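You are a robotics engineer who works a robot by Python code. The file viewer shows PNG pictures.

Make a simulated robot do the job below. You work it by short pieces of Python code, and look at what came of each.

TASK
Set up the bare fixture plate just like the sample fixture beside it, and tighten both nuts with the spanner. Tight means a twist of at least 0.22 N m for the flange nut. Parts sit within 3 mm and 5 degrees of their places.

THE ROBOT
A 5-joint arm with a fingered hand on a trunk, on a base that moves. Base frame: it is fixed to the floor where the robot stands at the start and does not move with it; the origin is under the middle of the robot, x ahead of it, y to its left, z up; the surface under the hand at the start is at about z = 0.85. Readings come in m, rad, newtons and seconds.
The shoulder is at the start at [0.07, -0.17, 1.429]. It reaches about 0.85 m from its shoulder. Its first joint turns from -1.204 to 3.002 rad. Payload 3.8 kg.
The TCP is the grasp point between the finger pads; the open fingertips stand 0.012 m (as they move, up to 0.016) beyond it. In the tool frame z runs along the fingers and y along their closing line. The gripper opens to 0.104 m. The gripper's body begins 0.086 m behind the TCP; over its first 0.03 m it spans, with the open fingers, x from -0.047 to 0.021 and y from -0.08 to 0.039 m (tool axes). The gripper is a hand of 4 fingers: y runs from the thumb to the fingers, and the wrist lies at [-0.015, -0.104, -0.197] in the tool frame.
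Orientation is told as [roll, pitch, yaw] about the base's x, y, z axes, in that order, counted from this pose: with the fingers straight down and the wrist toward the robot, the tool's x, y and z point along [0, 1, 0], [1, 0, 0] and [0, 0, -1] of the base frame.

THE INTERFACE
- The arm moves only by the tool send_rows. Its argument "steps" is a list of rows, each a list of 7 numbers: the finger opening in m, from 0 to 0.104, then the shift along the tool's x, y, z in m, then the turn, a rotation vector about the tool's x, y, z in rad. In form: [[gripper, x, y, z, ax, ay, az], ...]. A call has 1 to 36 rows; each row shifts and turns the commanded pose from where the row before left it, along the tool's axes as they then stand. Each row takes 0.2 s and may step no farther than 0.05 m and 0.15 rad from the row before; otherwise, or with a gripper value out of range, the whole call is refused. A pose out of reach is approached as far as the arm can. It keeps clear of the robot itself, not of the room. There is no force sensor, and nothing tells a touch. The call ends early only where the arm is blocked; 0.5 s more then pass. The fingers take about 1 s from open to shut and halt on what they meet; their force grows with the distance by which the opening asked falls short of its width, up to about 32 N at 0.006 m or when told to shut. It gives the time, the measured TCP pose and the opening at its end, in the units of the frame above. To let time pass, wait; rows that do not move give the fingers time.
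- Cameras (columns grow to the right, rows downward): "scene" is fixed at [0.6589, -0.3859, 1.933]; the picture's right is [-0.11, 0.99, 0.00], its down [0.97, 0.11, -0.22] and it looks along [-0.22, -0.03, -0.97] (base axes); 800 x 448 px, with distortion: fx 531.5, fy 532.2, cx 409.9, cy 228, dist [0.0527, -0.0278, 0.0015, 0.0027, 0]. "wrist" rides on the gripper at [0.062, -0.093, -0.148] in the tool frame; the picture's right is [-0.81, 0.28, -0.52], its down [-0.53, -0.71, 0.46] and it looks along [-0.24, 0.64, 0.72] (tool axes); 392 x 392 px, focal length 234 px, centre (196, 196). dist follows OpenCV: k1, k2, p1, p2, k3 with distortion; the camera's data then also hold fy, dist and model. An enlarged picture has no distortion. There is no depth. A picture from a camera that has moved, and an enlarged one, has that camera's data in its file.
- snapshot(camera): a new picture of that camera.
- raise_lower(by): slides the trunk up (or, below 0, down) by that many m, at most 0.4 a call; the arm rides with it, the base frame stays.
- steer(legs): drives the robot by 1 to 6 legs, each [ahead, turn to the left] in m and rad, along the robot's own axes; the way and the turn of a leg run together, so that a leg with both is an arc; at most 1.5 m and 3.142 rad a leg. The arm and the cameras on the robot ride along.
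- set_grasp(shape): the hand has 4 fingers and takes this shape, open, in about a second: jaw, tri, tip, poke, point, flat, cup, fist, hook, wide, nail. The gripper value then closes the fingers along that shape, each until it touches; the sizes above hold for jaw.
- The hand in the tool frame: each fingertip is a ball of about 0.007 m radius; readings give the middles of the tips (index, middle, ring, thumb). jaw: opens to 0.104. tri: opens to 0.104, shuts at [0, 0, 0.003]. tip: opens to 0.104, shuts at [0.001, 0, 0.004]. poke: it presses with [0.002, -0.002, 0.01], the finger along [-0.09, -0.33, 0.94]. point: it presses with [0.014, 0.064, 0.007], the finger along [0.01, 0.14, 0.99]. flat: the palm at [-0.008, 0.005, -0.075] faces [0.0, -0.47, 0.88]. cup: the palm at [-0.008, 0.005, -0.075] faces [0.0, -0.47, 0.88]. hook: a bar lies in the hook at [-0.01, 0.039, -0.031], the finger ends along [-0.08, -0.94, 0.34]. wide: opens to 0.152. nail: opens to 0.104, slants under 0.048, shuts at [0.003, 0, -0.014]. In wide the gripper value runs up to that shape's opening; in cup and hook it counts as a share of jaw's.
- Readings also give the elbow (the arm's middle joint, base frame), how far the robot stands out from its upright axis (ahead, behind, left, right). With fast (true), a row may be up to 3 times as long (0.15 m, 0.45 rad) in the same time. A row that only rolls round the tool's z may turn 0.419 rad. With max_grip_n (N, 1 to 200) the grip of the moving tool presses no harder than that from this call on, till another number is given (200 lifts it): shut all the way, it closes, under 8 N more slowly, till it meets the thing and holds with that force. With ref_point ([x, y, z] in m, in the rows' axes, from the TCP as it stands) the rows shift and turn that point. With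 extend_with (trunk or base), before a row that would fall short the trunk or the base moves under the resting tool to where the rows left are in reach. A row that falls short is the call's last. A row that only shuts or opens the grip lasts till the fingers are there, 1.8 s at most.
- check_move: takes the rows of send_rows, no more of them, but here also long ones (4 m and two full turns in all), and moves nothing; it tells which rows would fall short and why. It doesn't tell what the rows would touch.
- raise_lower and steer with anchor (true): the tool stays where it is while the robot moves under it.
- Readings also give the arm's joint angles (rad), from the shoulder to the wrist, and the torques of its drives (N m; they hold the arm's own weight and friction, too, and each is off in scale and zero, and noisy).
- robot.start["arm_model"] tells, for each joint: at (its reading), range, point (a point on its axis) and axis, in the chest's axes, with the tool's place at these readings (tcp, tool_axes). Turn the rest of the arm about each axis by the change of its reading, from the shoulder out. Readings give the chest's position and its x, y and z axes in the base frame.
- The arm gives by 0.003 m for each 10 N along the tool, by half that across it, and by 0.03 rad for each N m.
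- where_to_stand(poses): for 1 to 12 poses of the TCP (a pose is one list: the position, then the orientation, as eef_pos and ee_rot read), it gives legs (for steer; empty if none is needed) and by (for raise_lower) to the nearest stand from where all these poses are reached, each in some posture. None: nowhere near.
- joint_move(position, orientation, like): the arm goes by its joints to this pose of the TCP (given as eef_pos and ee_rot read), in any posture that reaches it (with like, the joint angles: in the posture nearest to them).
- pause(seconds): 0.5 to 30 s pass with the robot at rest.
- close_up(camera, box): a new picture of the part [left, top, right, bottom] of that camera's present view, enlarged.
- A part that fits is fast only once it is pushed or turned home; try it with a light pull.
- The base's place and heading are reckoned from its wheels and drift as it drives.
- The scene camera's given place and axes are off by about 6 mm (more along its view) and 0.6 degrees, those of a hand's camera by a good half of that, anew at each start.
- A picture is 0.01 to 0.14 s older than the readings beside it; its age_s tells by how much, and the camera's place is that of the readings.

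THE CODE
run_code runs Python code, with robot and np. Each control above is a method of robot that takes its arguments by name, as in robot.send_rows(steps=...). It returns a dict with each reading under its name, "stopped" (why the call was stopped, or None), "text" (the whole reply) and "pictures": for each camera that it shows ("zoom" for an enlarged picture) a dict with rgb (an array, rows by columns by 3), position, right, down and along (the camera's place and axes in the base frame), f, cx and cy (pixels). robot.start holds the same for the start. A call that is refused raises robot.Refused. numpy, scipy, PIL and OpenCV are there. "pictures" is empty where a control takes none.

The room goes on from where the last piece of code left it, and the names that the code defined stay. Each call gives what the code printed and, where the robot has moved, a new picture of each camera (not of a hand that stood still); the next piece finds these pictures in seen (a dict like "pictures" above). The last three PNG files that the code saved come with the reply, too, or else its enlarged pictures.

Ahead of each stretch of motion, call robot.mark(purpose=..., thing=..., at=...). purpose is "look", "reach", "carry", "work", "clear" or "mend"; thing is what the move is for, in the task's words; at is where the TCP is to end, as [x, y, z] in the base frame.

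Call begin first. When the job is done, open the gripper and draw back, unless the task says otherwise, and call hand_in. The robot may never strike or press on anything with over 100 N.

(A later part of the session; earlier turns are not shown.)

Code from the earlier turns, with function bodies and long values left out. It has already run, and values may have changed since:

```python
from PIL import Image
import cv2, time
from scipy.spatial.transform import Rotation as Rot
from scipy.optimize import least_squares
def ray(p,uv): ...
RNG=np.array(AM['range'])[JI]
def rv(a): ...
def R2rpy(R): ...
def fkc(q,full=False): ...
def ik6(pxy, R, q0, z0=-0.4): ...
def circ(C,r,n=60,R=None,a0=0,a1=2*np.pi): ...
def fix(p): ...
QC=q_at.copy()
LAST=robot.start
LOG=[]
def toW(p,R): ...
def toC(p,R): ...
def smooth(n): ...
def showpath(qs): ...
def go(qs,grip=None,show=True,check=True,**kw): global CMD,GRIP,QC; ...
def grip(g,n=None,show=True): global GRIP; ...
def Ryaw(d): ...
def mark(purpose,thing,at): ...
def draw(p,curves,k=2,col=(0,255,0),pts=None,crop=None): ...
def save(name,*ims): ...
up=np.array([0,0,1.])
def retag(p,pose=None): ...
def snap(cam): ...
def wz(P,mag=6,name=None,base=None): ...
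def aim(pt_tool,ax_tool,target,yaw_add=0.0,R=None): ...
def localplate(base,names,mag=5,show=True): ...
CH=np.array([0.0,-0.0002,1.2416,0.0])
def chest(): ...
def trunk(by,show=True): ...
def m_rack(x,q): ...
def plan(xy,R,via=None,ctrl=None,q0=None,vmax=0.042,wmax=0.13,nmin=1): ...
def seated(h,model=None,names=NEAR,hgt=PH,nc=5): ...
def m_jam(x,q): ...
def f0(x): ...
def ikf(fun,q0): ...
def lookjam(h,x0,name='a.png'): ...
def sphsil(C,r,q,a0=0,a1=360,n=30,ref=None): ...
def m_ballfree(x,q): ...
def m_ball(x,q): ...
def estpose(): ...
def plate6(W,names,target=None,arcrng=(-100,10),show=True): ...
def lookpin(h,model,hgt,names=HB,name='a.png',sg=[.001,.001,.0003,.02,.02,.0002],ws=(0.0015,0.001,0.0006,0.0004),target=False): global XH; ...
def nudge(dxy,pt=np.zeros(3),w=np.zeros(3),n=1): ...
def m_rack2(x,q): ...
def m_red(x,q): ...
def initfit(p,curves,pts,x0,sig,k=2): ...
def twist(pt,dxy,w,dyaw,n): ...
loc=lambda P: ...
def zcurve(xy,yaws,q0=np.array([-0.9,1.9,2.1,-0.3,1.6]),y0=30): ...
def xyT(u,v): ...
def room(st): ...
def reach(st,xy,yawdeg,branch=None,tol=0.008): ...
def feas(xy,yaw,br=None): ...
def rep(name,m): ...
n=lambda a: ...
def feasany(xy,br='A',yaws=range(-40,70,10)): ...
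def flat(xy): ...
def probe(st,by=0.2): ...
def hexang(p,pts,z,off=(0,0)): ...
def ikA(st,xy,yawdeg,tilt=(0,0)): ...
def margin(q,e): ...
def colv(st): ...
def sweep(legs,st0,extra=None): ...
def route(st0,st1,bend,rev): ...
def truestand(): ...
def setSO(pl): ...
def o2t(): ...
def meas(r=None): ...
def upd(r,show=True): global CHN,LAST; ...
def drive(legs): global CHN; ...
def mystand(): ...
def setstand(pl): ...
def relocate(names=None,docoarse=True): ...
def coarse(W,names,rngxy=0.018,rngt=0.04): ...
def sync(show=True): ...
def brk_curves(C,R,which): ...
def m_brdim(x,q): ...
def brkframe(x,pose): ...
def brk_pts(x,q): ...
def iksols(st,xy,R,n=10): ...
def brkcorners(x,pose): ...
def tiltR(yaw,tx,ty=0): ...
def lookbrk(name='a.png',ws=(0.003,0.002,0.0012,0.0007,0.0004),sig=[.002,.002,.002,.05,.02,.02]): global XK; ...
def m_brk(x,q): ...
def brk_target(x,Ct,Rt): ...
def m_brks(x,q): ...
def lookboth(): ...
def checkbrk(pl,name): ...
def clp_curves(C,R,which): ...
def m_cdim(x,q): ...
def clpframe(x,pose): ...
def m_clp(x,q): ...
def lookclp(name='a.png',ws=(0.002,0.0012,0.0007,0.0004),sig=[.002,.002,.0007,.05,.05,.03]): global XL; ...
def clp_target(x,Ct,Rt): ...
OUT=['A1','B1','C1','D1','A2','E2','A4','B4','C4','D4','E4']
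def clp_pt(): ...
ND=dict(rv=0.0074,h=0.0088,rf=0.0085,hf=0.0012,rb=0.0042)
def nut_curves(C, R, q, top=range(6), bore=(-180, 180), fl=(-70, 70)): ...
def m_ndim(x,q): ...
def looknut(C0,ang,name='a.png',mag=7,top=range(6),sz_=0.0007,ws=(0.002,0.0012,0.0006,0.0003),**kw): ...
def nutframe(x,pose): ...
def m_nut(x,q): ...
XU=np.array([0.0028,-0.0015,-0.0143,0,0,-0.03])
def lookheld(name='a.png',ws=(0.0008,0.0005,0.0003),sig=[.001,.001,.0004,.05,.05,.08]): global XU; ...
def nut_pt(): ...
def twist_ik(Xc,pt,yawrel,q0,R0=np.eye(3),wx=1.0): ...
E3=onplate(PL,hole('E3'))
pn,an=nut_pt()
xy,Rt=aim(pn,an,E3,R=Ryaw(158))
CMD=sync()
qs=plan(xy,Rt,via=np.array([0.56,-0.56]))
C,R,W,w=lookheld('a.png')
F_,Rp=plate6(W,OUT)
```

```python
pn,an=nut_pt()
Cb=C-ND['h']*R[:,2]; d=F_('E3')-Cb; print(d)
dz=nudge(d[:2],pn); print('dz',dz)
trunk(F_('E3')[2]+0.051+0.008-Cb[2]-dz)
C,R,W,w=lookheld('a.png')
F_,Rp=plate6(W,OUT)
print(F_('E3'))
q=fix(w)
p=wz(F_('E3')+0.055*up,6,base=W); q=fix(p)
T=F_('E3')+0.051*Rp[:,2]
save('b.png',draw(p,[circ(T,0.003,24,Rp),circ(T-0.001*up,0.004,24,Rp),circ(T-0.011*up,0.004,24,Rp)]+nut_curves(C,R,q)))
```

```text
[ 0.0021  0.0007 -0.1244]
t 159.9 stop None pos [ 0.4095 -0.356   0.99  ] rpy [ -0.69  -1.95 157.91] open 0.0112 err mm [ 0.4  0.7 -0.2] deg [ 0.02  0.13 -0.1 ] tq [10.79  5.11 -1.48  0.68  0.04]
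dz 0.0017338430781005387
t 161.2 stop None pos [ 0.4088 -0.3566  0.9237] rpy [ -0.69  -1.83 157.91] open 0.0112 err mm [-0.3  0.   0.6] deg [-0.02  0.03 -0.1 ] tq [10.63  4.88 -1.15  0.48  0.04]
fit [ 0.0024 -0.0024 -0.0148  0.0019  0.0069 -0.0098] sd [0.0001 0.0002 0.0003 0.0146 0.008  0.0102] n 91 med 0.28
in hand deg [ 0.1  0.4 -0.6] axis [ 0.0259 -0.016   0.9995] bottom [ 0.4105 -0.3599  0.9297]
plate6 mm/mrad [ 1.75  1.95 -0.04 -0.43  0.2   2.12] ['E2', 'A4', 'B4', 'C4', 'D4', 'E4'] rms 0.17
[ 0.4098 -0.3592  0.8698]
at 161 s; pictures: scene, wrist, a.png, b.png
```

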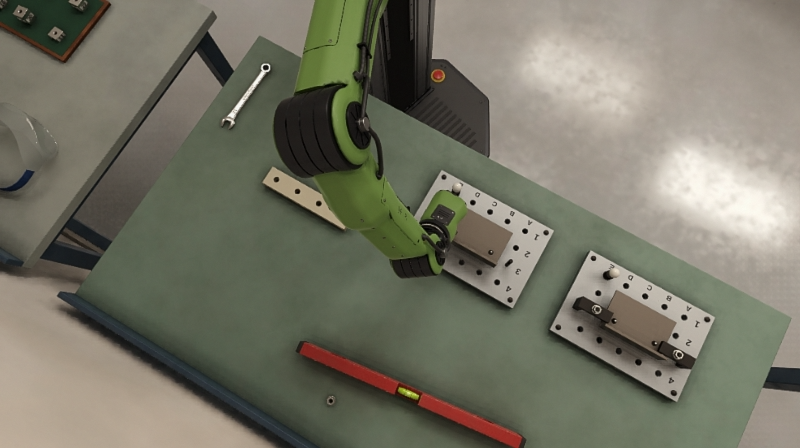

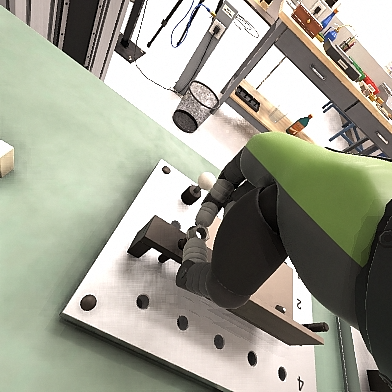

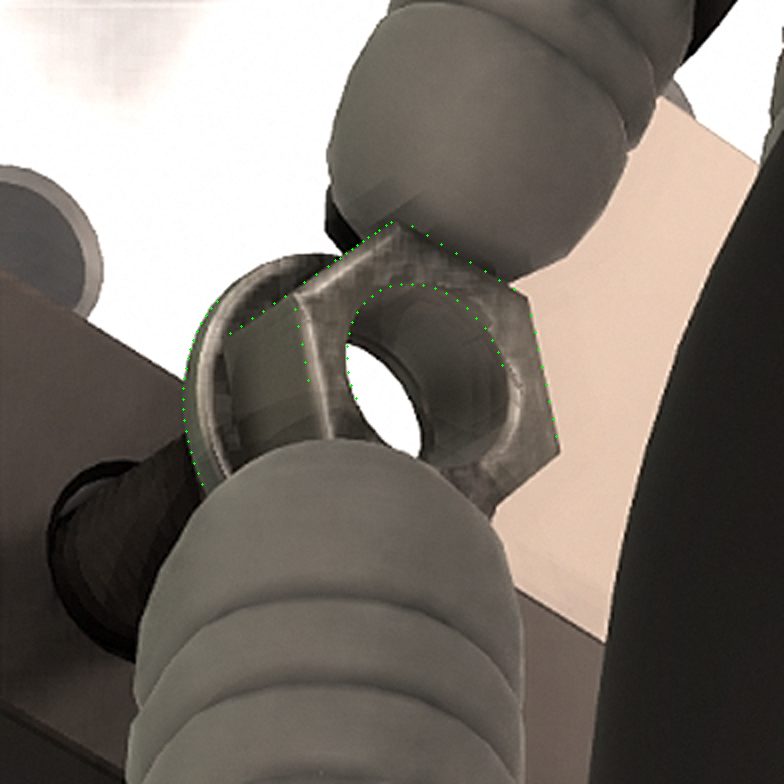

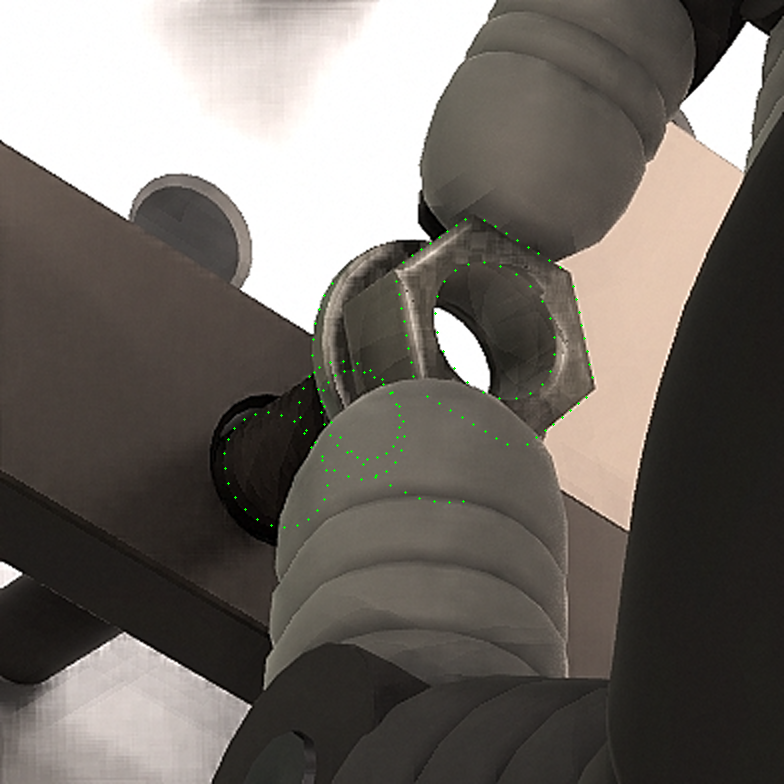

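```python
print(LAST['fingertips'],XU)
pn,an=nut_pt()
Cb=C-ND['h']*R[:,2]; d=F_('E3')-Cb; print(d)
dz=nudge(d[:2]*0.9,pn); print('dz',dz)
trunk(F_('E3')[2]+0.051-0.0005-Cb[2]-dz)
C,R,W,w=lookheld('a.png')
F_,Rp=plate6(W,OUT)
print(F_('E3'),LAST['fingertips'])
```

```text
[[0.0028, 0.0119, -0.0146], [-0.0094, -0.0033, -0.0549], [-0.026, -0.0067, -0.0616], [0.0031, -0.0152, -0.0147]] [ 0.0024 -0.0024 -0.0148  0.0019  0.0069 -0.0098]
[-0.0007  0.0007 -0.0599]
t 161.7 stop None pos [ 0.4086 -0.3557  0.9245] rpy [ -0.69  -1.83 157.91] open 0.0112 err mm [0.1 0.3 0.6] deg [-0.02  0.03 -0.1 ] tq [11.36  5.9  -1.03  0.49  0.09]
dz 0.0007925931032553013
t 162.4 stop None pos [ 0.41   -0.3564  0.9138] rpy [ -0.69  -1.66 157.8 ] open 0.0112 err mm [ 1.5 -0.5  0.1] deg [-0.09 -0.13 -0.21] tq [10.69  5.52 -1.08  0.51  0.01]
fit [ 0.0025 -0.0025 -0.0149  0.0084 -0.0014 -0.0028] sd [0.0001 0.0002 0.0003 0.0143 0.0088 0.0103] n 91 med 0.24
in hand deg [ 0.5 -0.1 -0.2] axis [ 0.014  -0.0202  0.9997] bottom [ 0.4105 -0.3595  0.9203]
plate6 mm/mrad [ 1.95  2.34  0.09 -0.2   0.08  0.39] ['A4', 'B4', 'C4', 'D4', 'E4'] rms 0.19
[ 0.4099 -0.3587  0.8699] [[0.0028, 0.0119, -0.0146], [-0.0094, -0.0033, -0.0549], [-0.026, -0.0067, -0.0616], [0.0031, -0.0152, -0.0147]]
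at 162 s; pictures: scene, wrist, a.png
```

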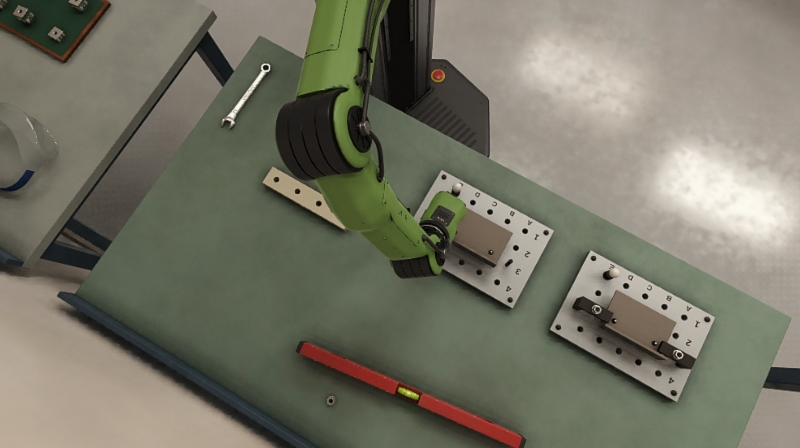

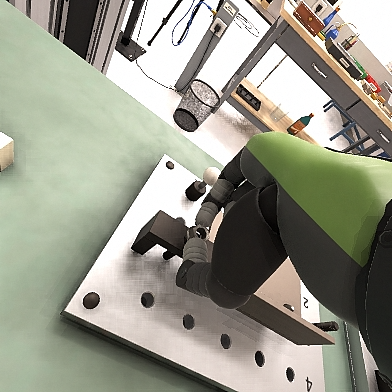

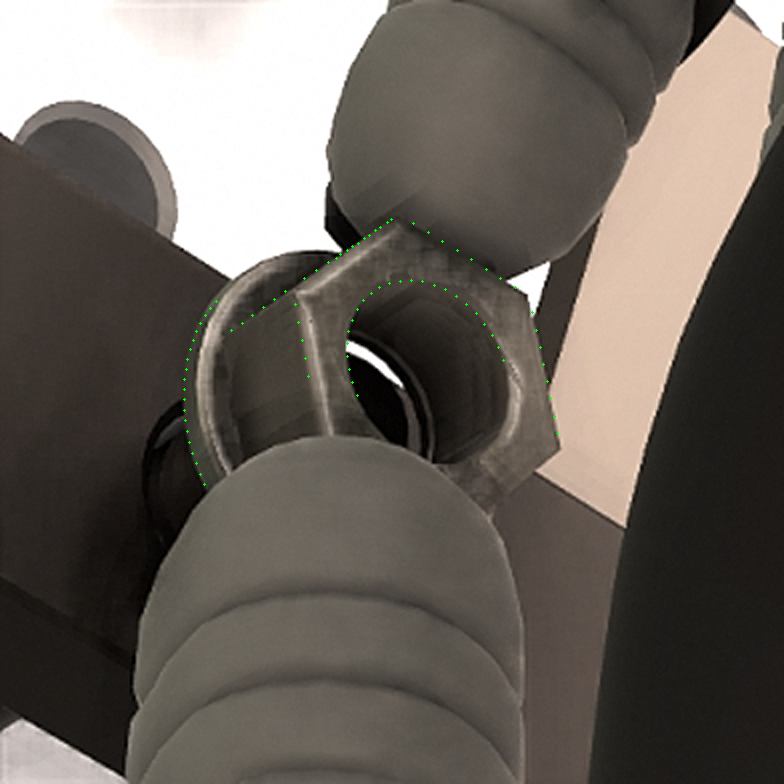

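```python
trunk(-0.002)
C,R,W,w=lookheld('a.png')
F_,Rp=plate6(W,OUT)
print(F_('E3'),LAST['fingertips'])
```

```text
t 163.0 stop None pos [ 0.4096 -0.3552  0.912 ] rpy [ -0.69  -1.66 157.8 ] open 0.0112 err mm [1.1 0.7 0.3] deg [-0.09 -0.13 -0.21] tq [11.26  5.97 -1.07  0.49  0.05]
fit [ 0.0025 -0.0026 -0.0151  0.0084 -0.     -0.0019] sd [0.0001 0.0002 0.0003 0.0144 0.0088 0.0105] n 91 med 0.22
in hand deg [ 0.5 -0.  -0.1] axis [ 0.0145 -0.0189  0.9997] bottom [ 0.4105 -0.3592  0.9185]
plate6 mm/mrad [ 2.3   2.09  0.07 -0.04  0.01  0.55] ['A4', 'B4', 'D4', 'E4'] rms 0.1
[ 0.4102 -0.359   0.8699] [[0.0028, 0.0119, -0.0146], [-0.0094, -0.0033, -0.0549], [-0.026, -0.0067, -0.0616], [0.0031, -0.0152, -0.0147]]
at 163 s; pictures: scene, wrist, a.png
```

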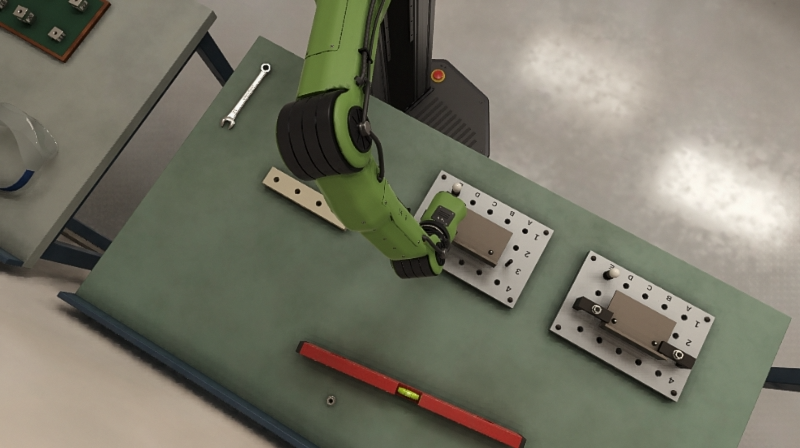

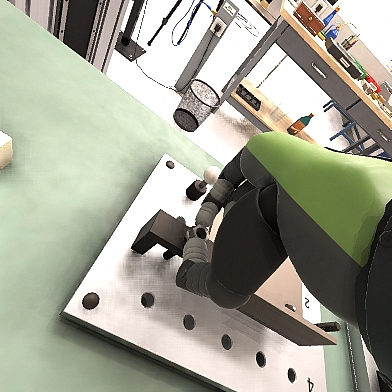

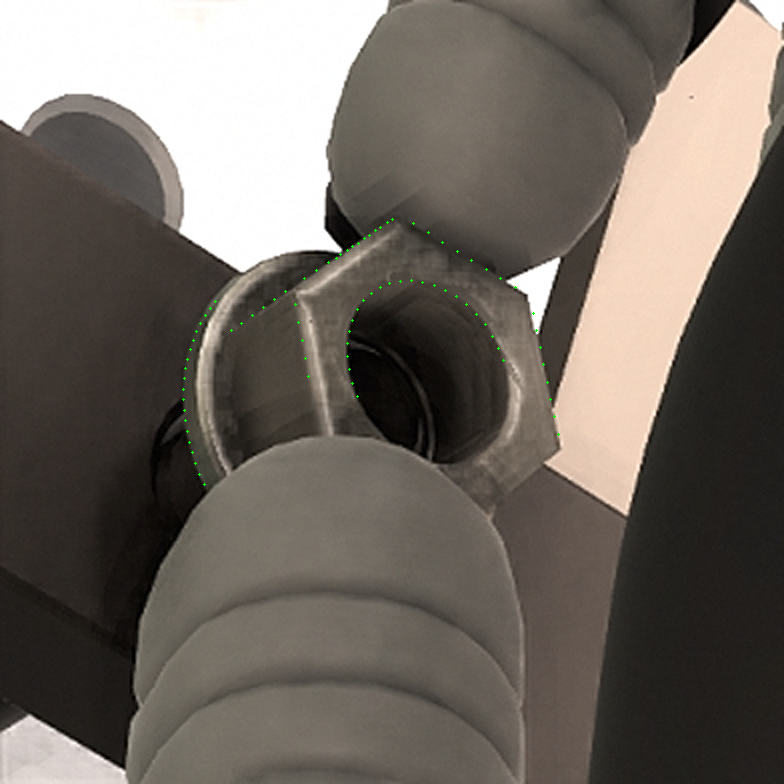

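```python
XU[:3]=[0.0026,-0.0020,-0.0143]
trunk(-0.0025)
C,R,W,w=lookheld('a.png',sig=[.001,.001,.0001,.05,.05,.08])
F_,Rp=plate6(W,OUT)
print(F_('E3'),LAST['fingertips'])
im=w['rgb'].astype(float); Image.fromarray((255*(im/255)**0.5).astype(np.uint8)).resize((784,784),Image.BICUBIC).save('b.png')
```

```text
t 163.5 stop None pos [ 0.4086 -0.3566  0.909 ] rpy [ -0.74  -1.89 157.97] open 0.0112 err mm [ 0.1 -0.6 -0.2] deg [ 0.05  0.06 -0.04] tq [11.51  5.13 -1.35  0.63  0.07]
fit [ 0.0022 -0.002  -0.0143  0.0165 -0.0058 -0.0122] sd [0.     0.0001 0.0001 0.0136 0.0088 0.0101] n 91 med 0.28
in hand deg [ 0.9 -0.3 -0.7] axis [ 0.0082 -0.0237  0.9997] bottom [ 0.4099 -0.3591  0.9151]
plate6 mm/mrad [ 1.89  1.99  0.16  0.12 -0.07  3.41] ['A4', 'B4', 'C4', 'D4', 'E4'] rms 0.12
[ 0.41   -0.3592  0.8699] [[0.0028, 0.0119, -0.0146], [-0.0094, -0.0033, -0.0549], [-0.026, -0.0067, -0.0616], [0.0031, -0.0152, -0.0147]]
at 164 s; pictures: scene, wrist, a.png, b.png
```

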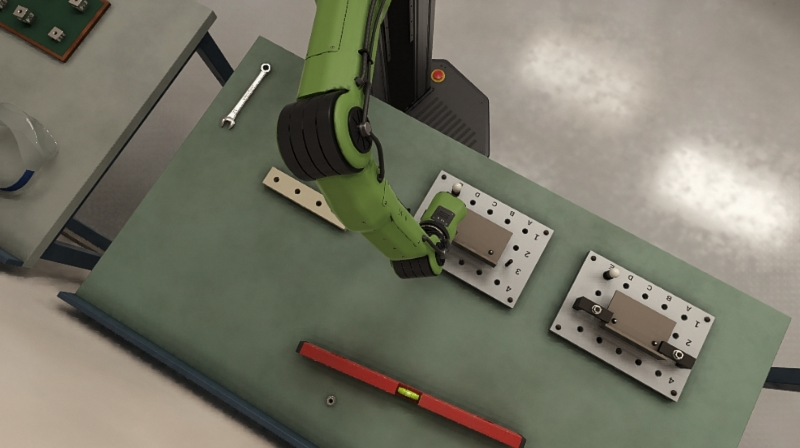

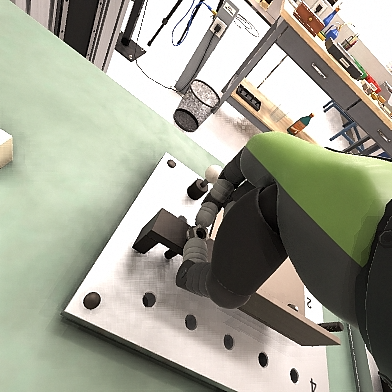

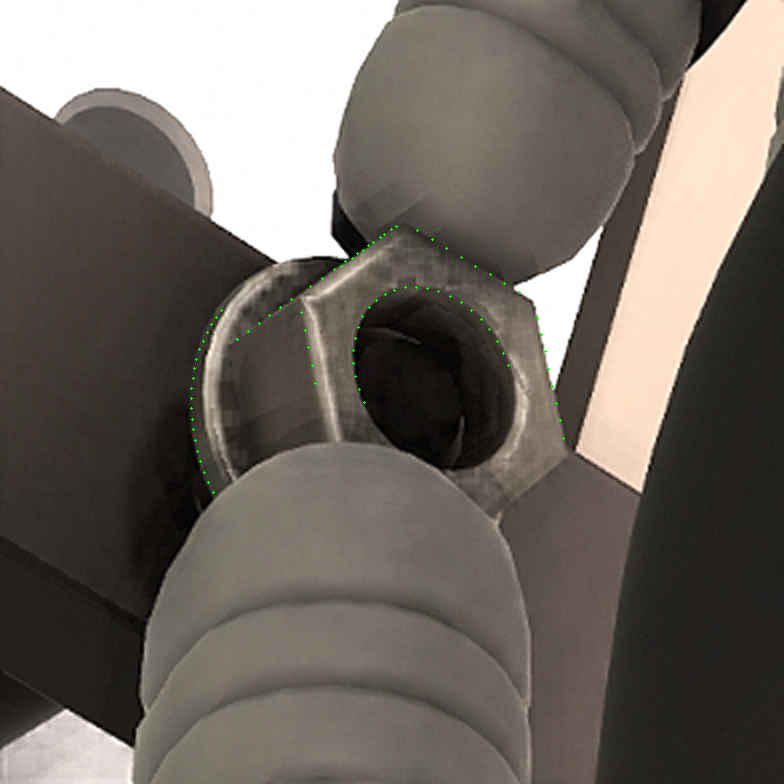

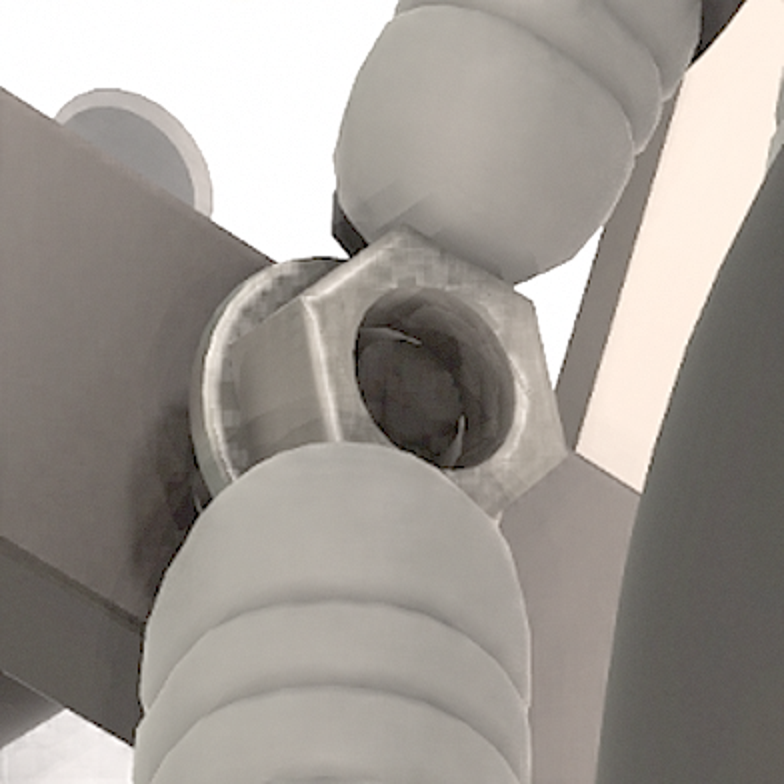

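```python
def gam(im,g=0.5): return (255*(im.astype(float)/255)**g).astype(np.uint8)
BOX=[176,212,224,260]
def nz(): return retag(robot.close_up(camera='wrist',box=BOX)['pictures']['zoom'])
z0=nz()
trunk(-0.002)
z1=nz()
C,R,W,w=lookheld('a.png',sig=[.001,.001,.0001,.05,.05,.08])
F_,Rp=plate6(W,OUT)
print(F_('E3'),LAST['fingertips'])
T=F_('E3')+0.051*Rp[:,2]
z1g=dict(z1); z1g['rgb']=gam(z1['rgb'])
save('b.png',cv2.resize(gam(z0['rgb']),None,fx=2,fy=2,interpolation=cv2.INTER_CUBIC),draw(z1g,[circ(T,0.003,24,Rp)]))
```

```text
t 164.1 stop None pos [ 0.4095 -0.3559  0.9083] rpy [ -0.8   -1.6  157.86] open 0.0114 err mm [1.  0.1 1.1] deg [-0.   -0.23 -0.16] tq [10.23  5.8  -1.19  0.31  0.05]
fit [ 0.0019 -0.0018 -0.0143  0.0361  0.0064 -0.017 ] sd [0.     0.0001 0.0001 0.0133 0.0085 0.0105] n 91 med 0.3
in hand deg [ 2.1  0.4 -1. ] axis [-0.0105 -0.0042  0.9999] bottom [ 0.4101 -0.3586  0.9136]
plate6 mm/mrad [ 2.16  2.27 -0.39  0.03  0.02  1.65] ['A4', 'B4', 'C4', 'D4', 'E4'] rms 0.14
[ 0.4102 -0.3588  0.8694] [[0.0028, 0.0119, -0.0146], [-0.0094, -0.0033, -0.0549], [-0.026, -0.0067, -0.0616], [0.0031, -0.0152, -0.0147]]
at 164 s; pictures: scene, wrist, a.png, b.png
```

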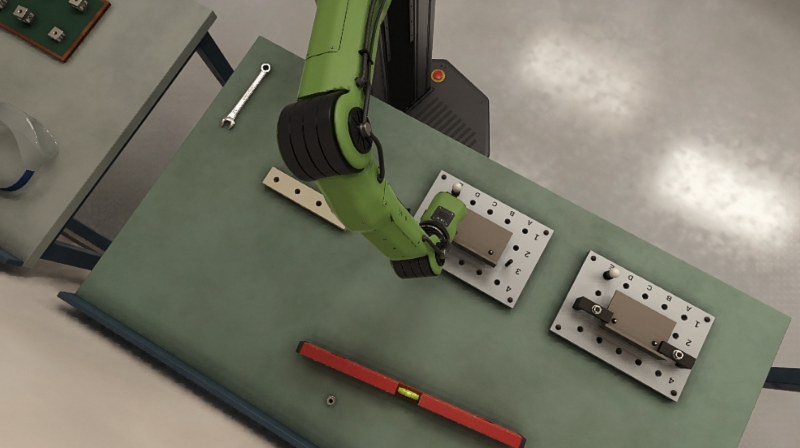

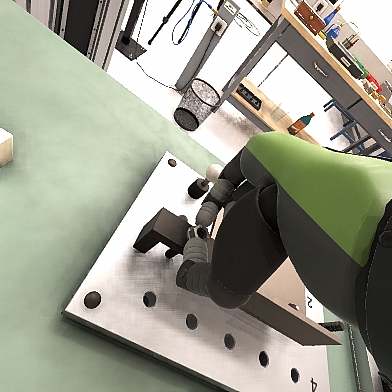

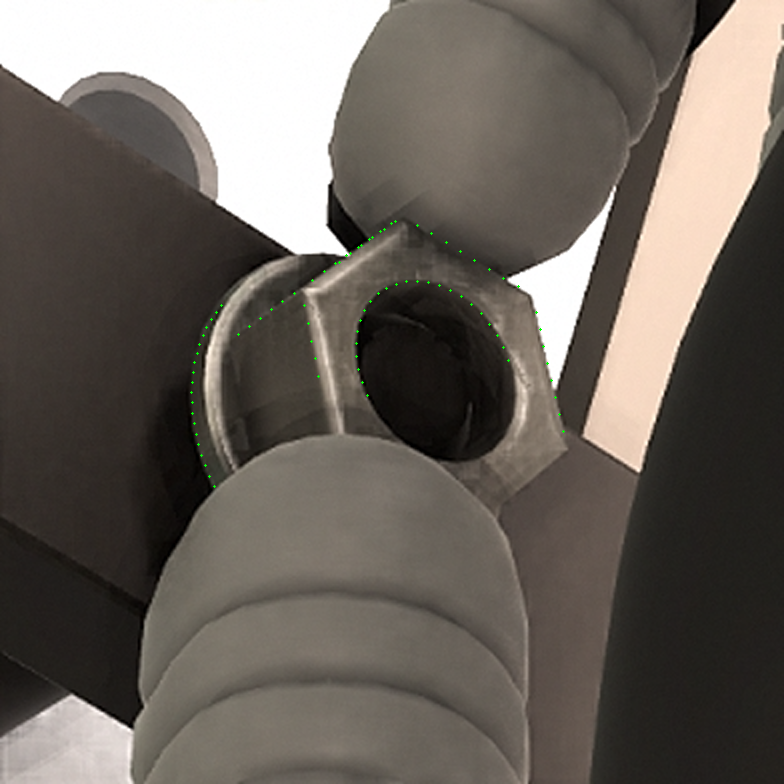

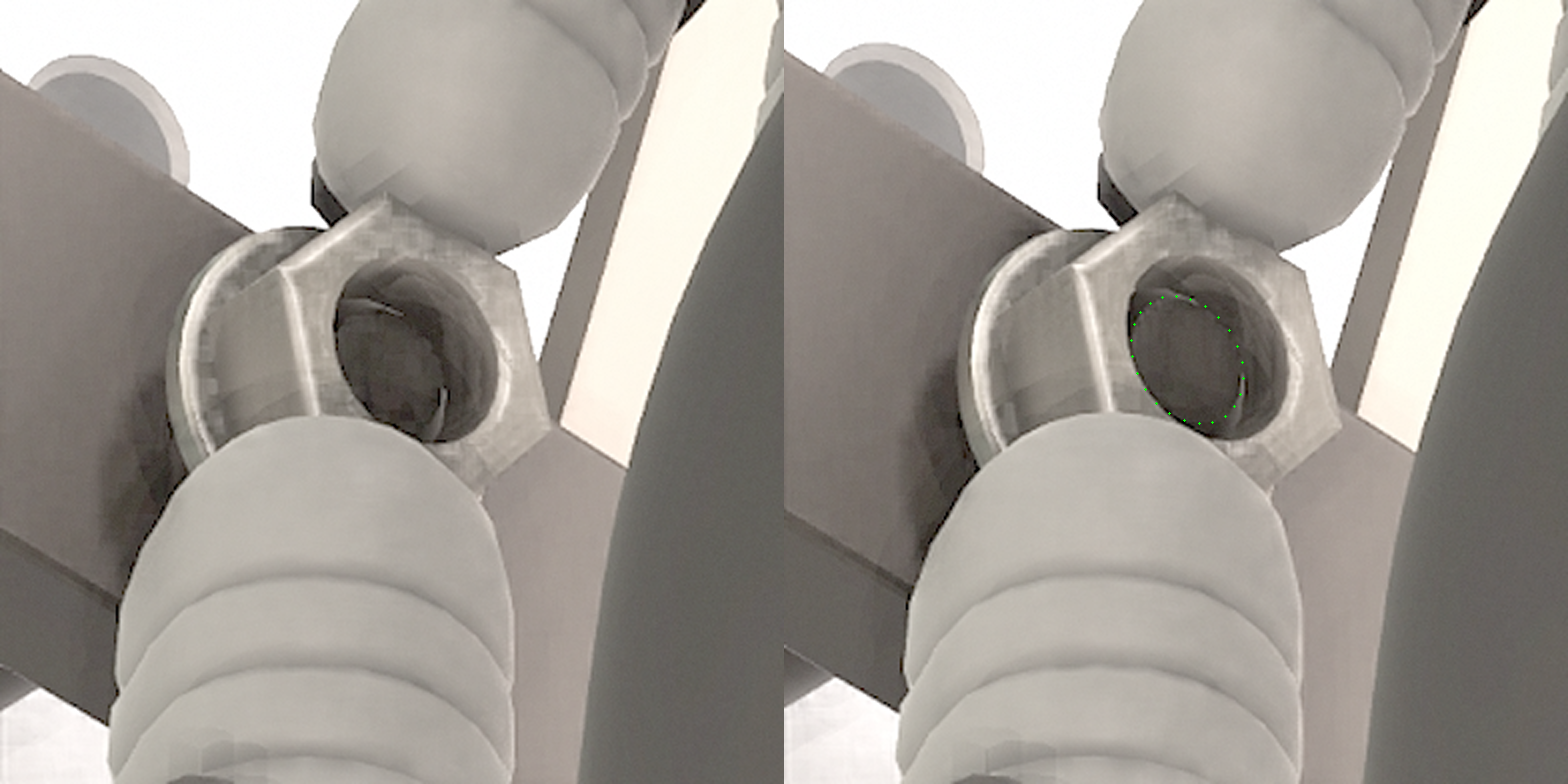

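```python
def fixed_ik(X,pt,yaw,q0,wx=1.0,wy=1.0):
    """world point X held by tool point pt at world yaw (deg); least tilt"""
    Xc=toC(X,np.eye(3))[0]; Rn=Ryaw(yaw-np.degrees(CH[3]))
    def f(q):
        p,R=fkc(q); w=Rot.from_matrix(Rn.T@R).as_rotvec(); return np.r_[(p+R@pt-Xc)*300,w[2]*20,w[0]*wx,w[1]*wy]
    s=least_squares(f,np.clip(q0,RNG[:,0]+1e-4,RNG[:,1]-1e-4),bounds=(RNG[:,0],RNG[:,1]),max_nfev=2000,xtol=1e-12,ftol=1e-12,x_scale=1.0)
    p,R=fkc(s.x); return s.x,np.degrees(Rot.from_matrix(Rn.T@R).as_rotvec()),np.linalg.norm(p+R@pt-Xc),s.nfev
P,Rr=toW(*CMD); ptn=np.array([0.0025,-0.0017,-0.0125]); X=P+Rr@ptn; print(X,P)
for dzt in (0,0.008,0.015):
    q=QC.copy(); print('trunk',dzt)
    for yaw in range(158,20,-10):
        q,w,e,nf=fixed_ik(X-dzt*up,ptn,yaw,q); print(yaw,w.round(1),round(e*1e3,3),nf,q.round(2))
```

```text
[ 0.4094 -0.3592  0.9196] [ 0.4085 -0.3559  0.9072]
trunk 0
158 [-1.6  0.3  0. ] 0.002 8 [-1.01  2.34  1.71  0.83  0.67]
148 [-1.5  0.6 -0. ] 0.002 9 [-0.97  2.26  1.76  0.74  0.79]
138 [-2.4  1.4 -0. ] 0.004 8 [-0.94  2.18  1.79  0.67  0.9 ]
128 [-3.9  3.3 -0. ] 0.008 8 [-0.91  2.1   1.81  0.61  1.03]
118 [-5.6  6.5 -0. ] 0.014 8 [-0.88  2.03  1.83  0.56  1.16]
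108 [-6.6 11.2 -0. ] 0.022 9 [-0.86  1.96  1.84  0.53  1.3 ]
98 [-6.3 17.2 -0. ] 0.032 12 [-0.85  1.91  1.84  0.5   1.46]
88 [-4.3 23.9 -0. ] 0.043 14 [-0.85  1.87  1.83  0.48  1.64]
78 [-0.4 30.7 -0.1] 0.054 15 [-0.85  1.85  1.83  0.47  1.83]
68 [ 5.4 36.9 -0.1] 0.064 16 [-0.86  1.85  1.82  0.46  2.02]
58 [12.8 41.8 -0.1] 0.073 18 [-0.87  1.85  1.81  0.47  2.22]
48 [21.5 45.1 -0.1] 0.08 18 [-0.89  1.87  1.79  0.48  2.42]
38 [31.1 46.3 -0.1] 0.084 17 [-0.92  1.89  1.78  0.5   2.61]
28 [41.1 45.2 -0.1] 0.086 18 [-0.94  1.92  1.76  0.54  2.8 ]
trunk 0.008
158 [-0.1  0.   0. ] 0.0 11 [-1.03  2.34  1.72  0.78  0.66]
148 [ 0.1 -0.   0. ] 0.0 7 [-0.99  2.27  1.77  0.69  0.78]
138 [-0.7  0.4 -0. ] 0.001 7 [-0.95  2.19  1.81  0.61  0.89]
128 [-2.3  1.8 -0. ] 0.005 8 [-0.92  2.11  1.83  0.55  1.01]
118 [-4.1  4.6 -0. ] 0.01 7 [-0.9   2.03  1.85  0.5   1.13]
108 [-5.5  8.8 -0. ] 0.019 9 [-0.87  1.96  1.86  0.46  1.27]
98 [-5.8 14.5 -0. ] 0.029 12 [-0.86  1.91  1.86  0.43  1.43]
88 [-4.4 21.  -0. ] 0.041 13 [-0.85  1.87  1.86  0.41  1.6 ]
78 [-1.  27.8 -0. ] 0.053 16 [-0.85  1.84  1.85  0.4   1.78]
68 [ 4.1 34.1 -0.1] 0.065 17 [-0.86  1.83  1.85  0.4   1.98]
58 [10.9 39.4 -0.1] 0.075 19 [-0.88  1.83  1.83  0.4   2.17]
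48 [19.  43.2 -0.1] 0.082 19 [-0.89  1.84  1.82  0.41  2.37]
38 [28.1 45.2 -0.1] 0.087 16 [-0.92  1.86  1.81  0.43  2.57]
28 [37.8 44.8 -0.1] 0.09 18 [-0.94  1.89  1.79  0.46  2.76]
trunk 0.015
158 [ 1.4 -0.2 -0. ] 0.002 13 [-1.04  2.35  1.73  0.74  0.66]
148 [ 1.7 -0.5  0. ] 0.002 14 [-1.    2.28  1.78  0.65  0.77]
138 [ 0.9 -0.5  0. ] 0.002 13 [-0.97  2.2   1.82  0.56  0.88]
128 [-0.7  0.5 -0. ] 0.001 7 [-0.93  2.12  1.85  0.49  0.99]
118 [-2.6  2.7 -0. ] 0.007 8 [-0.91  2.04  1.88  0.44  1.11]
108 [-4.4  6.5 -0. ] 0.016 17 [-0.88  1.97  1.89  0.39  1.24]
98 [-5.1 11.8 -0. ] 0.027 21 [-0.87  1.91  1.89  0.37  1.39]
88 [-4.3 18.1 -0. ] 0.04 14 [-0.86  1.86  1.89  0.35  1.56]
78 [-1.6 24.9 -0. ] 0.053 17 [-0.86  1.83  1.88  0.33  1.74]
68 [ 3.  31.4 -0.1] 0.066 19 [-0.87  1.82  1.87  0.33  1.93]
58 [ 9.1 37.  -0.1] 0.077 21 [-0.88  1.82  1.86  0.33  2.13]
48 [16.6 41.3 -0.1] 0.086 19 [-0.89  1.82  1.85  0.34  2.33]
38 [25.2 43.9 -0.1] 0.092 18 [-0.91  1.84  1.84  0.35  2.52]
28 [34.5 44.3 -0.1] 0.095 18 [-0.94  1.86  1.82  0.38  2.72]
at 164 s; pictures: none, as the robot has not moved
```

```python
for dzt in (0.026,0.030,0.033,0.036):
    q=QC.copy(); print('trunk',dzt); out=[]
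    for yaw in range(168,10,-10):
        q,w,e,nf=fixed_ik(X-dzt*up,ptn,yaw,q); out.append('%d:(%.1f,%.1f)'%(yaw,w[0],w[1]))
    print(' '.join(out), q.round(2))
q=QC.copy(); Xc=toC(X,np.eye(3))[0]
for yaw in range(168,10,-10):
    Rn=Ryaw(yaw-np.degrees(CH[3])); zz=[]
    for w in ([0,0,0],[0.002,0,0],[0,0.002,0]):
        Rk=Rn@rv(w); qq,z,e=ik6((Xc-Rk@ptn)[:2],Rk,q); zz.append(z+(Rk@ptn)[2])
        if w==[0,0,0]: q=qq
    print(yaw,round((zz[0]-Xc[2])*1e3,1),'mm/deg',((np.array(zz[1:])-zz[0])/0.002*np.pi/180*1e3).round(2),e.round(5))
```

```text
trunk 0.026
168:(1.9,0.1) 158:(3.8,-0.4) 148:(4.4,-1.1) 138:(4.0,-1.6) 128:(2.5,-1.5) 118:(0.4,-0.4) 108:(-1.9,2.3) 98:(-3.6,6.7) 88:(-3.8,12.7) 78:(-2.2,19.4) 68:(1.2,26.1) 58:(6.1,32.3) 48:(12.5,37.4) 38:(20.1,41.1) 28:(28.6,43.1) 18:(37.7,42.8) [-0.95  1.83  1.86  0.27  2.83]
trunk 0.03
168:(2.8,0.2) 158:(4.7,-0.4) 148:(5.5,-1.2) 138:(5.2,-1.9) 128:(4.0,-2.1) 118:(1.9,-1.4) 108:(-0.6,0.6) 98:(-2.7,4.5) 88:(-3.5,10.1) 78:(-2.4,16.8) 68:(0.5,23.7) 58:(4.9,30.1) 48:(10.9,35.6) 38:(18.0,39.8) 28:(26.0,42.3) 18:(34.9,42.9) [-0.94  1.8   1.89  0.21  2.79]
trunk 0.033
168:(3.4,0.2) 158:(5.4,-0.4) 148:(6.4,-1.3) 138:(6.2,-2.1) 128:(5.1,-2.4) 118:(3.3,-2.1) 108:(0.8,-0.7) 98:(-1.8,2.5) 88:(-3.1,7.8) 78:(-2.5,14.5) 68:(-0.1,21.5) 58:(3.9,28.1) 48:(9.5,34.0) 38:(16.2,38.6) 28:(23.9,41.6) 18:(32.4,42.8) [-0.93  1.77  1.91  0.15  2.75]
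trunk 0.036
168:(4.0,0.3) 158:(6.2,-0.3) 148:(7.2,-1.3) 138:(7.3,-2.1) 128:(6.4,-2.6) 118:(4.8,-2.6) 108:(2.5,-1.7) 98:(-0.3,0.3) 88:(-2.6,4.8) 78:(-2.7,11.5) 68:(-0.8,18.7) 58:(2.8,25.8) 48:(7.9,32.0) 38:(14.2,37.1) 28:(21.5,40.7) 18:(29.6,42.6) [-0.92  1.74  1.94  0.09  2.71]
168 -16.0 mm/deg [-5.28 -0.01] 0.0
158 -8.3 mm/deg [-4.85  0.9 ] 0.0
148 -7.4 mm/deg [-4.14  1.49] 0.0
138 -11.2 mm/deg [-3.31  1.75] 0.0
128 -17.5 mm/deg [-2.5   1.75] 0.0
118 -24.7 mm/deg [-1.77  1.54] 0.0
108 -31.4 mm/deg [-1.17  1.16] 0.0
98 -36.4 mm/deg [-0.73  0.67] 0.0
88 -39.1 mm/deg [-0.48  0.09] 0.0
78 -38.7 mm/deg [-0.5  -0.54] 0.0
68 -35.0 mm/deg [-0.92 -1.13] 0.0
58 -28.6 mm/deg [-1.92 -1.42] 0.0
48 -22.9 mm/deg [-3.6  -0.83] 0.0
38 -26.1 mm/deg [-5.7   1.73] 0.0
28 -42.7 mm/deg [-2.91 -0.43] 0.00711
18 -38.9 mm/deg [-2.95 -0.17] 0.03184
at 164 s; pictures: none, as the robot has not moved
```

```python
q=QC.copy(); qs=[]
P,Rr=toW(*CMD); w0=Rot.from_matrix(Ryaw(158).T@Rr).as_rotvec(); print(np.degrees(w0))
for s_ in smooth(7):
    q,w,e,nf=fixed_ik(X-0.0003*s_*up,ptn,158-38*s_,q,wx=1.5); qs.append(q); print(w.round(1),q.round(2))
mark('work','first flange nut',toW(*fkc(qs[-1]))[0])
go(qs)
z1=nz(); print(LAST['fingertips'])
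W=snap('wrist'); F_,Rp=plate6(W,OUT); print(F_('E3'))
save('b.png',cv2.resize(gam(z1['rgb'],0.7),None,fx=2,fy=2,interpolation=cv2.INTER_CUBIC))
```

```text
[-1.817 -0.721  0.   ]
[-1.3  0.8  0. ] [-1.01  2.32  1.72  0.81  0.71]
[-1.3  1.  -0. ] [-0.98  2.28  1.75  0.76  0.77]
[-1.5  1.6 -0. ] [-0.96  2.23  1.77  0.71  0.86]
[-2.   2.9 -0. ] [-0.94  2.18  1.79  0.66  0.96]
[-2.6  4.8 -0. ] [-0.92  2.14  1.81  0.62  1.05]
[-3.   6.6 -0. ] [-0.91  2.1   1.81  0.59  1.13]
[-3.1  7.6 -0. ] [-0.9   2.09  1.82  0.58  1.17]
t 165.8 stop None pos [ 0.4096 -0.3563  0.908 ] rpy [  7.79  -3.09 119.75] open 0.01 err mm [0.7 0.4 1.4] deg [-0.13  0.14 -0.04] tq [ 8.27  7.4  -0.58 -0.18  0.02]
[[0.0035, 0.0112, -0.0137], [-0.009, -0.003, -0.0565], [-0.0251, -0.0058, -0.0638], [0.0021, -0.0144, -0.0149]]
plate6 mm/mrad [ 1.84  1.69 -0.68 -0.36 -1.14  2.67] ['C1', 'D1', 'E2', 'B4', 'E4'] rms 0.27
[ 0.4099 -0.3594  0.8691]
at 166 s; pictures: scene, wrist, b.png
```

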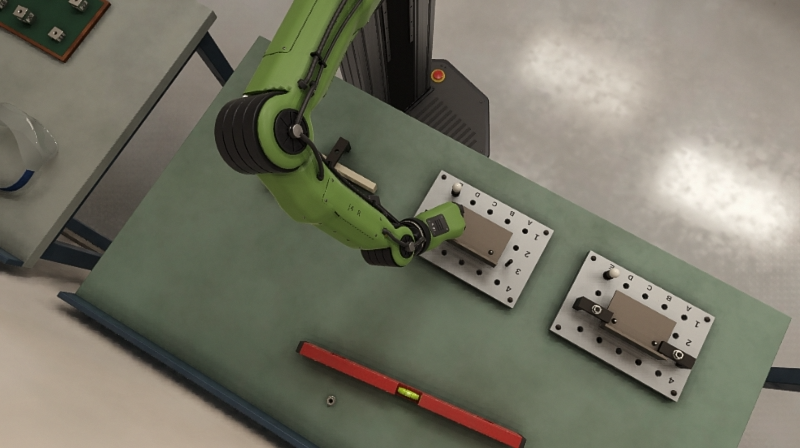

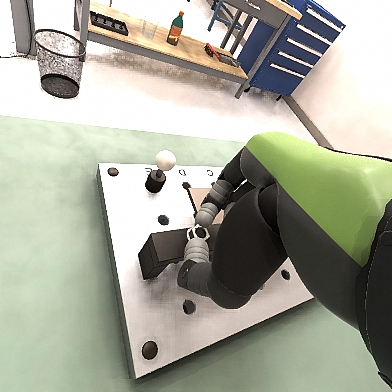

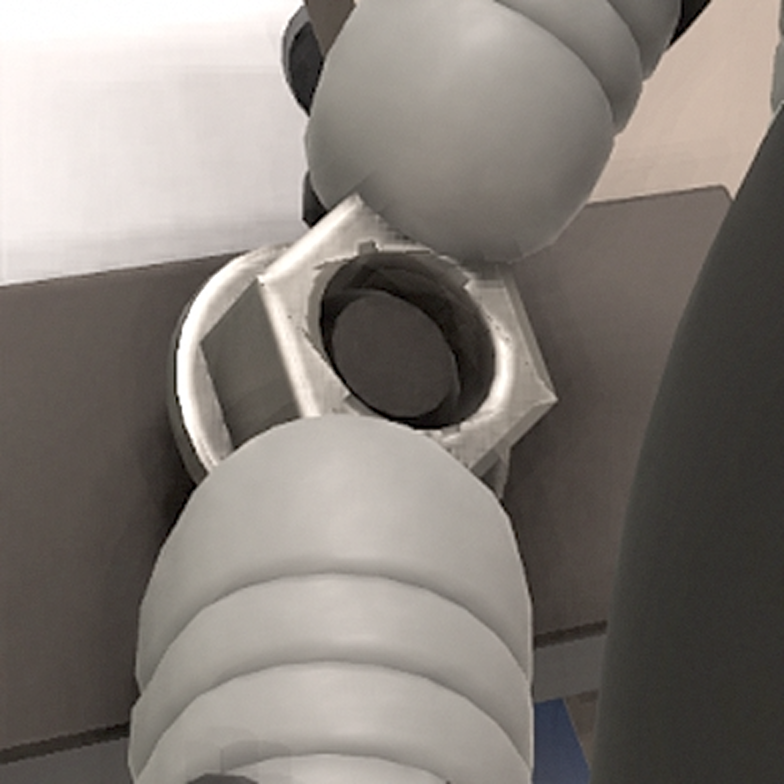

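```python
grip(0.027)
W=snap('wrist'); F_,Rp=plate6(W,OUT); print(F_('E3'))
C0=F_('E3')+0.0524*up
Cn,Rn=nutframe(XU,estpose()); ang=np.arctan2(Rn[1,0],Rn[0,0])
x,w=looknut(C0,ang,'a.png',sz_=0.001)
print((x[:3]-F_('E3'))*1e3)
print([(l['shape'],l['opening'],l['fingertips'][0],l['fingertips'][3]) for l in LOG if l.get('shape') in('nail','tip')][::2])
```

```text
t 167.3 stop None pos [ 0.4081 -0.3556  0.9068] rpy [  7.79  -3.09 119.87] open 0.028 err mm [-0.8  1.1  0.2] deg [-0.13  0.14  0.08] tq [ 9.18  7.73 -0.65  0.45  0.05]
   tips [[0.0017, 0.0214, -0.014], [-0.0089, -0.0026, -0.0487], [-0.0245, -0.007, -0.0562], [0.0022, -0.0215, -0.0145]]
plate6 mm/mrad [ 1.41  2.01  0.12  0.08 -0.62  2.66] ['D1', 'E2', 'B4'] rms 0.16
[ 0.4095 -0.3591  0.8699]
fit [ 0.4095 -0.3592  0.9227 -2.5343] sd [0.     0.0003 0.0004 0.0133] n 96 med 0.26
nut top in tool mm [  2.9   -2.02 -15.86] angle -145.2 hand yaw 119.9
[ 0.0354 -0.1004 52.7724]
[('tip', 0.0993, [0.0015, 0.0583, 0.0024], [0.0004, -0.0593, 0.0025]), ('tip', 0.0285, [0.0009, 0.0216, 0.0043], [0.0002, -0.0219, 0.0036]), ('tip', 0.0286, [-0.0001, 0.022, 0.0042], [0.0004, -0.0227, 0.0033]), ('tip', 0.0, [0.0018, 0.0062, 0.0042], [0.0001, -0.0076, 0.0025]), ('nail', 0.0273, [0.0022, 0.0178, -0.0141], [0.0025, -0.021, -0.0161]), ('nail', 0.0281, [0.0021, 0.0218, -0.0142], [0.0018, -0.0219, -0.0144]), ('nail', 0.0129, [0.0034, 0.0129, -0.0131], [0.0021, -0.0155, -0.0135]), ('nail', 0.0111, [0.0039, 0.012, -0.0141], [0.0018, -0.0146, -0.014]), ('nail', 0.0112, [0.0028, 0.0119, -0.0146], [0.0031, -0.0152, -0.0147]), ('nail', 0.0112, [0.0028, 0.0119, -0.0146], [0.0031, -0.0152, -0.0147]), ('nail', 0.0112, [0.0028, 0.0119, -0.0146], [0.0031, -0.0152, -0.0147]), ('nail', 0.0114, [0.0028, 0.0119, -0.0146], [0.0031, -0.0152, -0.0147]),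 ('nail', 0.028, [0.0017, 0.0214, -0.014], [0.0022, -0.0215, -0.0145])]
at 167 s; pictures: scene, wrist, a.png
```

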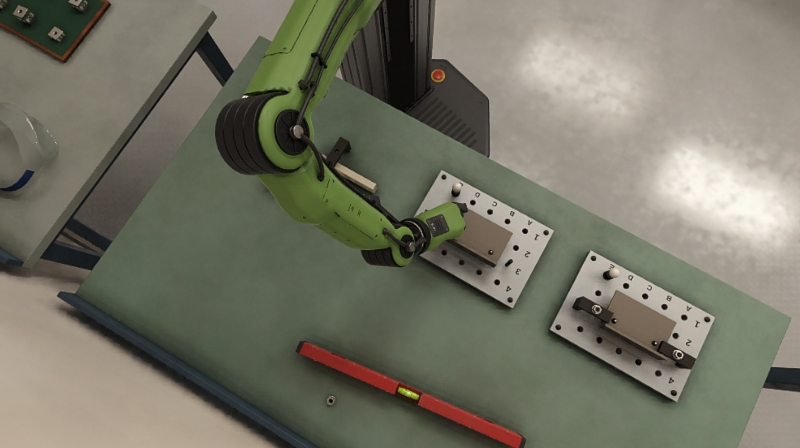

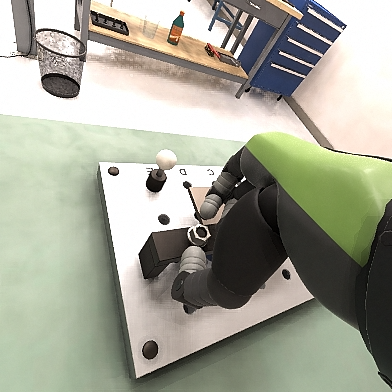

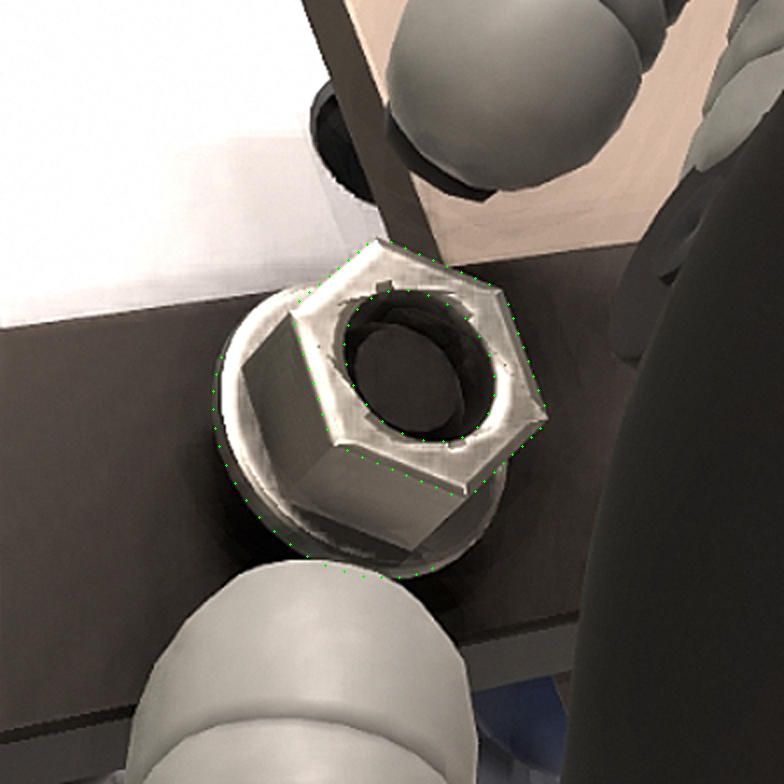

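```python
P,Rr=w['pose']; q=fix(w)
o=Rr.T@(q['position']-P)
for uv in [(385,110),(388,140),(430,175),(485,199),(497,192)]:
    v=Rr.T@ray(q,(np.array(uv)+0.5)/2-0.5)[0]
    print(uv,[((o+v*(z-o[2])/v[2])-np.array([0.0017,0.0214,-0.014]))[:2].round(4)*1e3 for z in(-0.0065,-0.008,-0.010)])
ti=P+Rr@np.array(LAST['fingertips'][0]); tt=P+Rr@np.array(LAST['fingertips'][3])
p=wz((ti+tt)/2,3.2,base=W); q=fix(p)
def ballsil(C,r,q):
    a=C-q['position']; a/=np.linalg.norm(a); u=np.cross(a,up); u/=np.linalg.norm(u); v=np.cross(a,u); t=np.linspace(0,2*np.pi,40); return C+r*(np.outer(np.cos(t),u)+np.outer(np.sin(t),v))
pg=dict(p); pg['rgb']=gam(p['rgb'],0.6)
save('a.png',draw(pg,[ballsil(ti,0.007,q),ballsil(tt,0.007,q)],k=3))
```

```text
(385, 110) [array([ 4. , -3.2]), array([ 4.6, -4.4]), array([ 5.4, -6. ])]
(388, 140) [array([ 3.2, -4.9]), array([ 3.8, -6.1]), array([ 4.6, -7.7])]
(430, 175) [array([ 0.1, -5.4]), array([ 0.7, -6.6]), array([ 1.6, -8.1])]
(485, 199) [array([-3.6, -4.8]), array([-3. , -5.9]), array([-2.1, -7.5])]
(497, 192) [array([-4.2, -3.9]), array([-3.5, -5. ]), array([-2.6, -6.6])]
at 167 s; pictures: a.png
```

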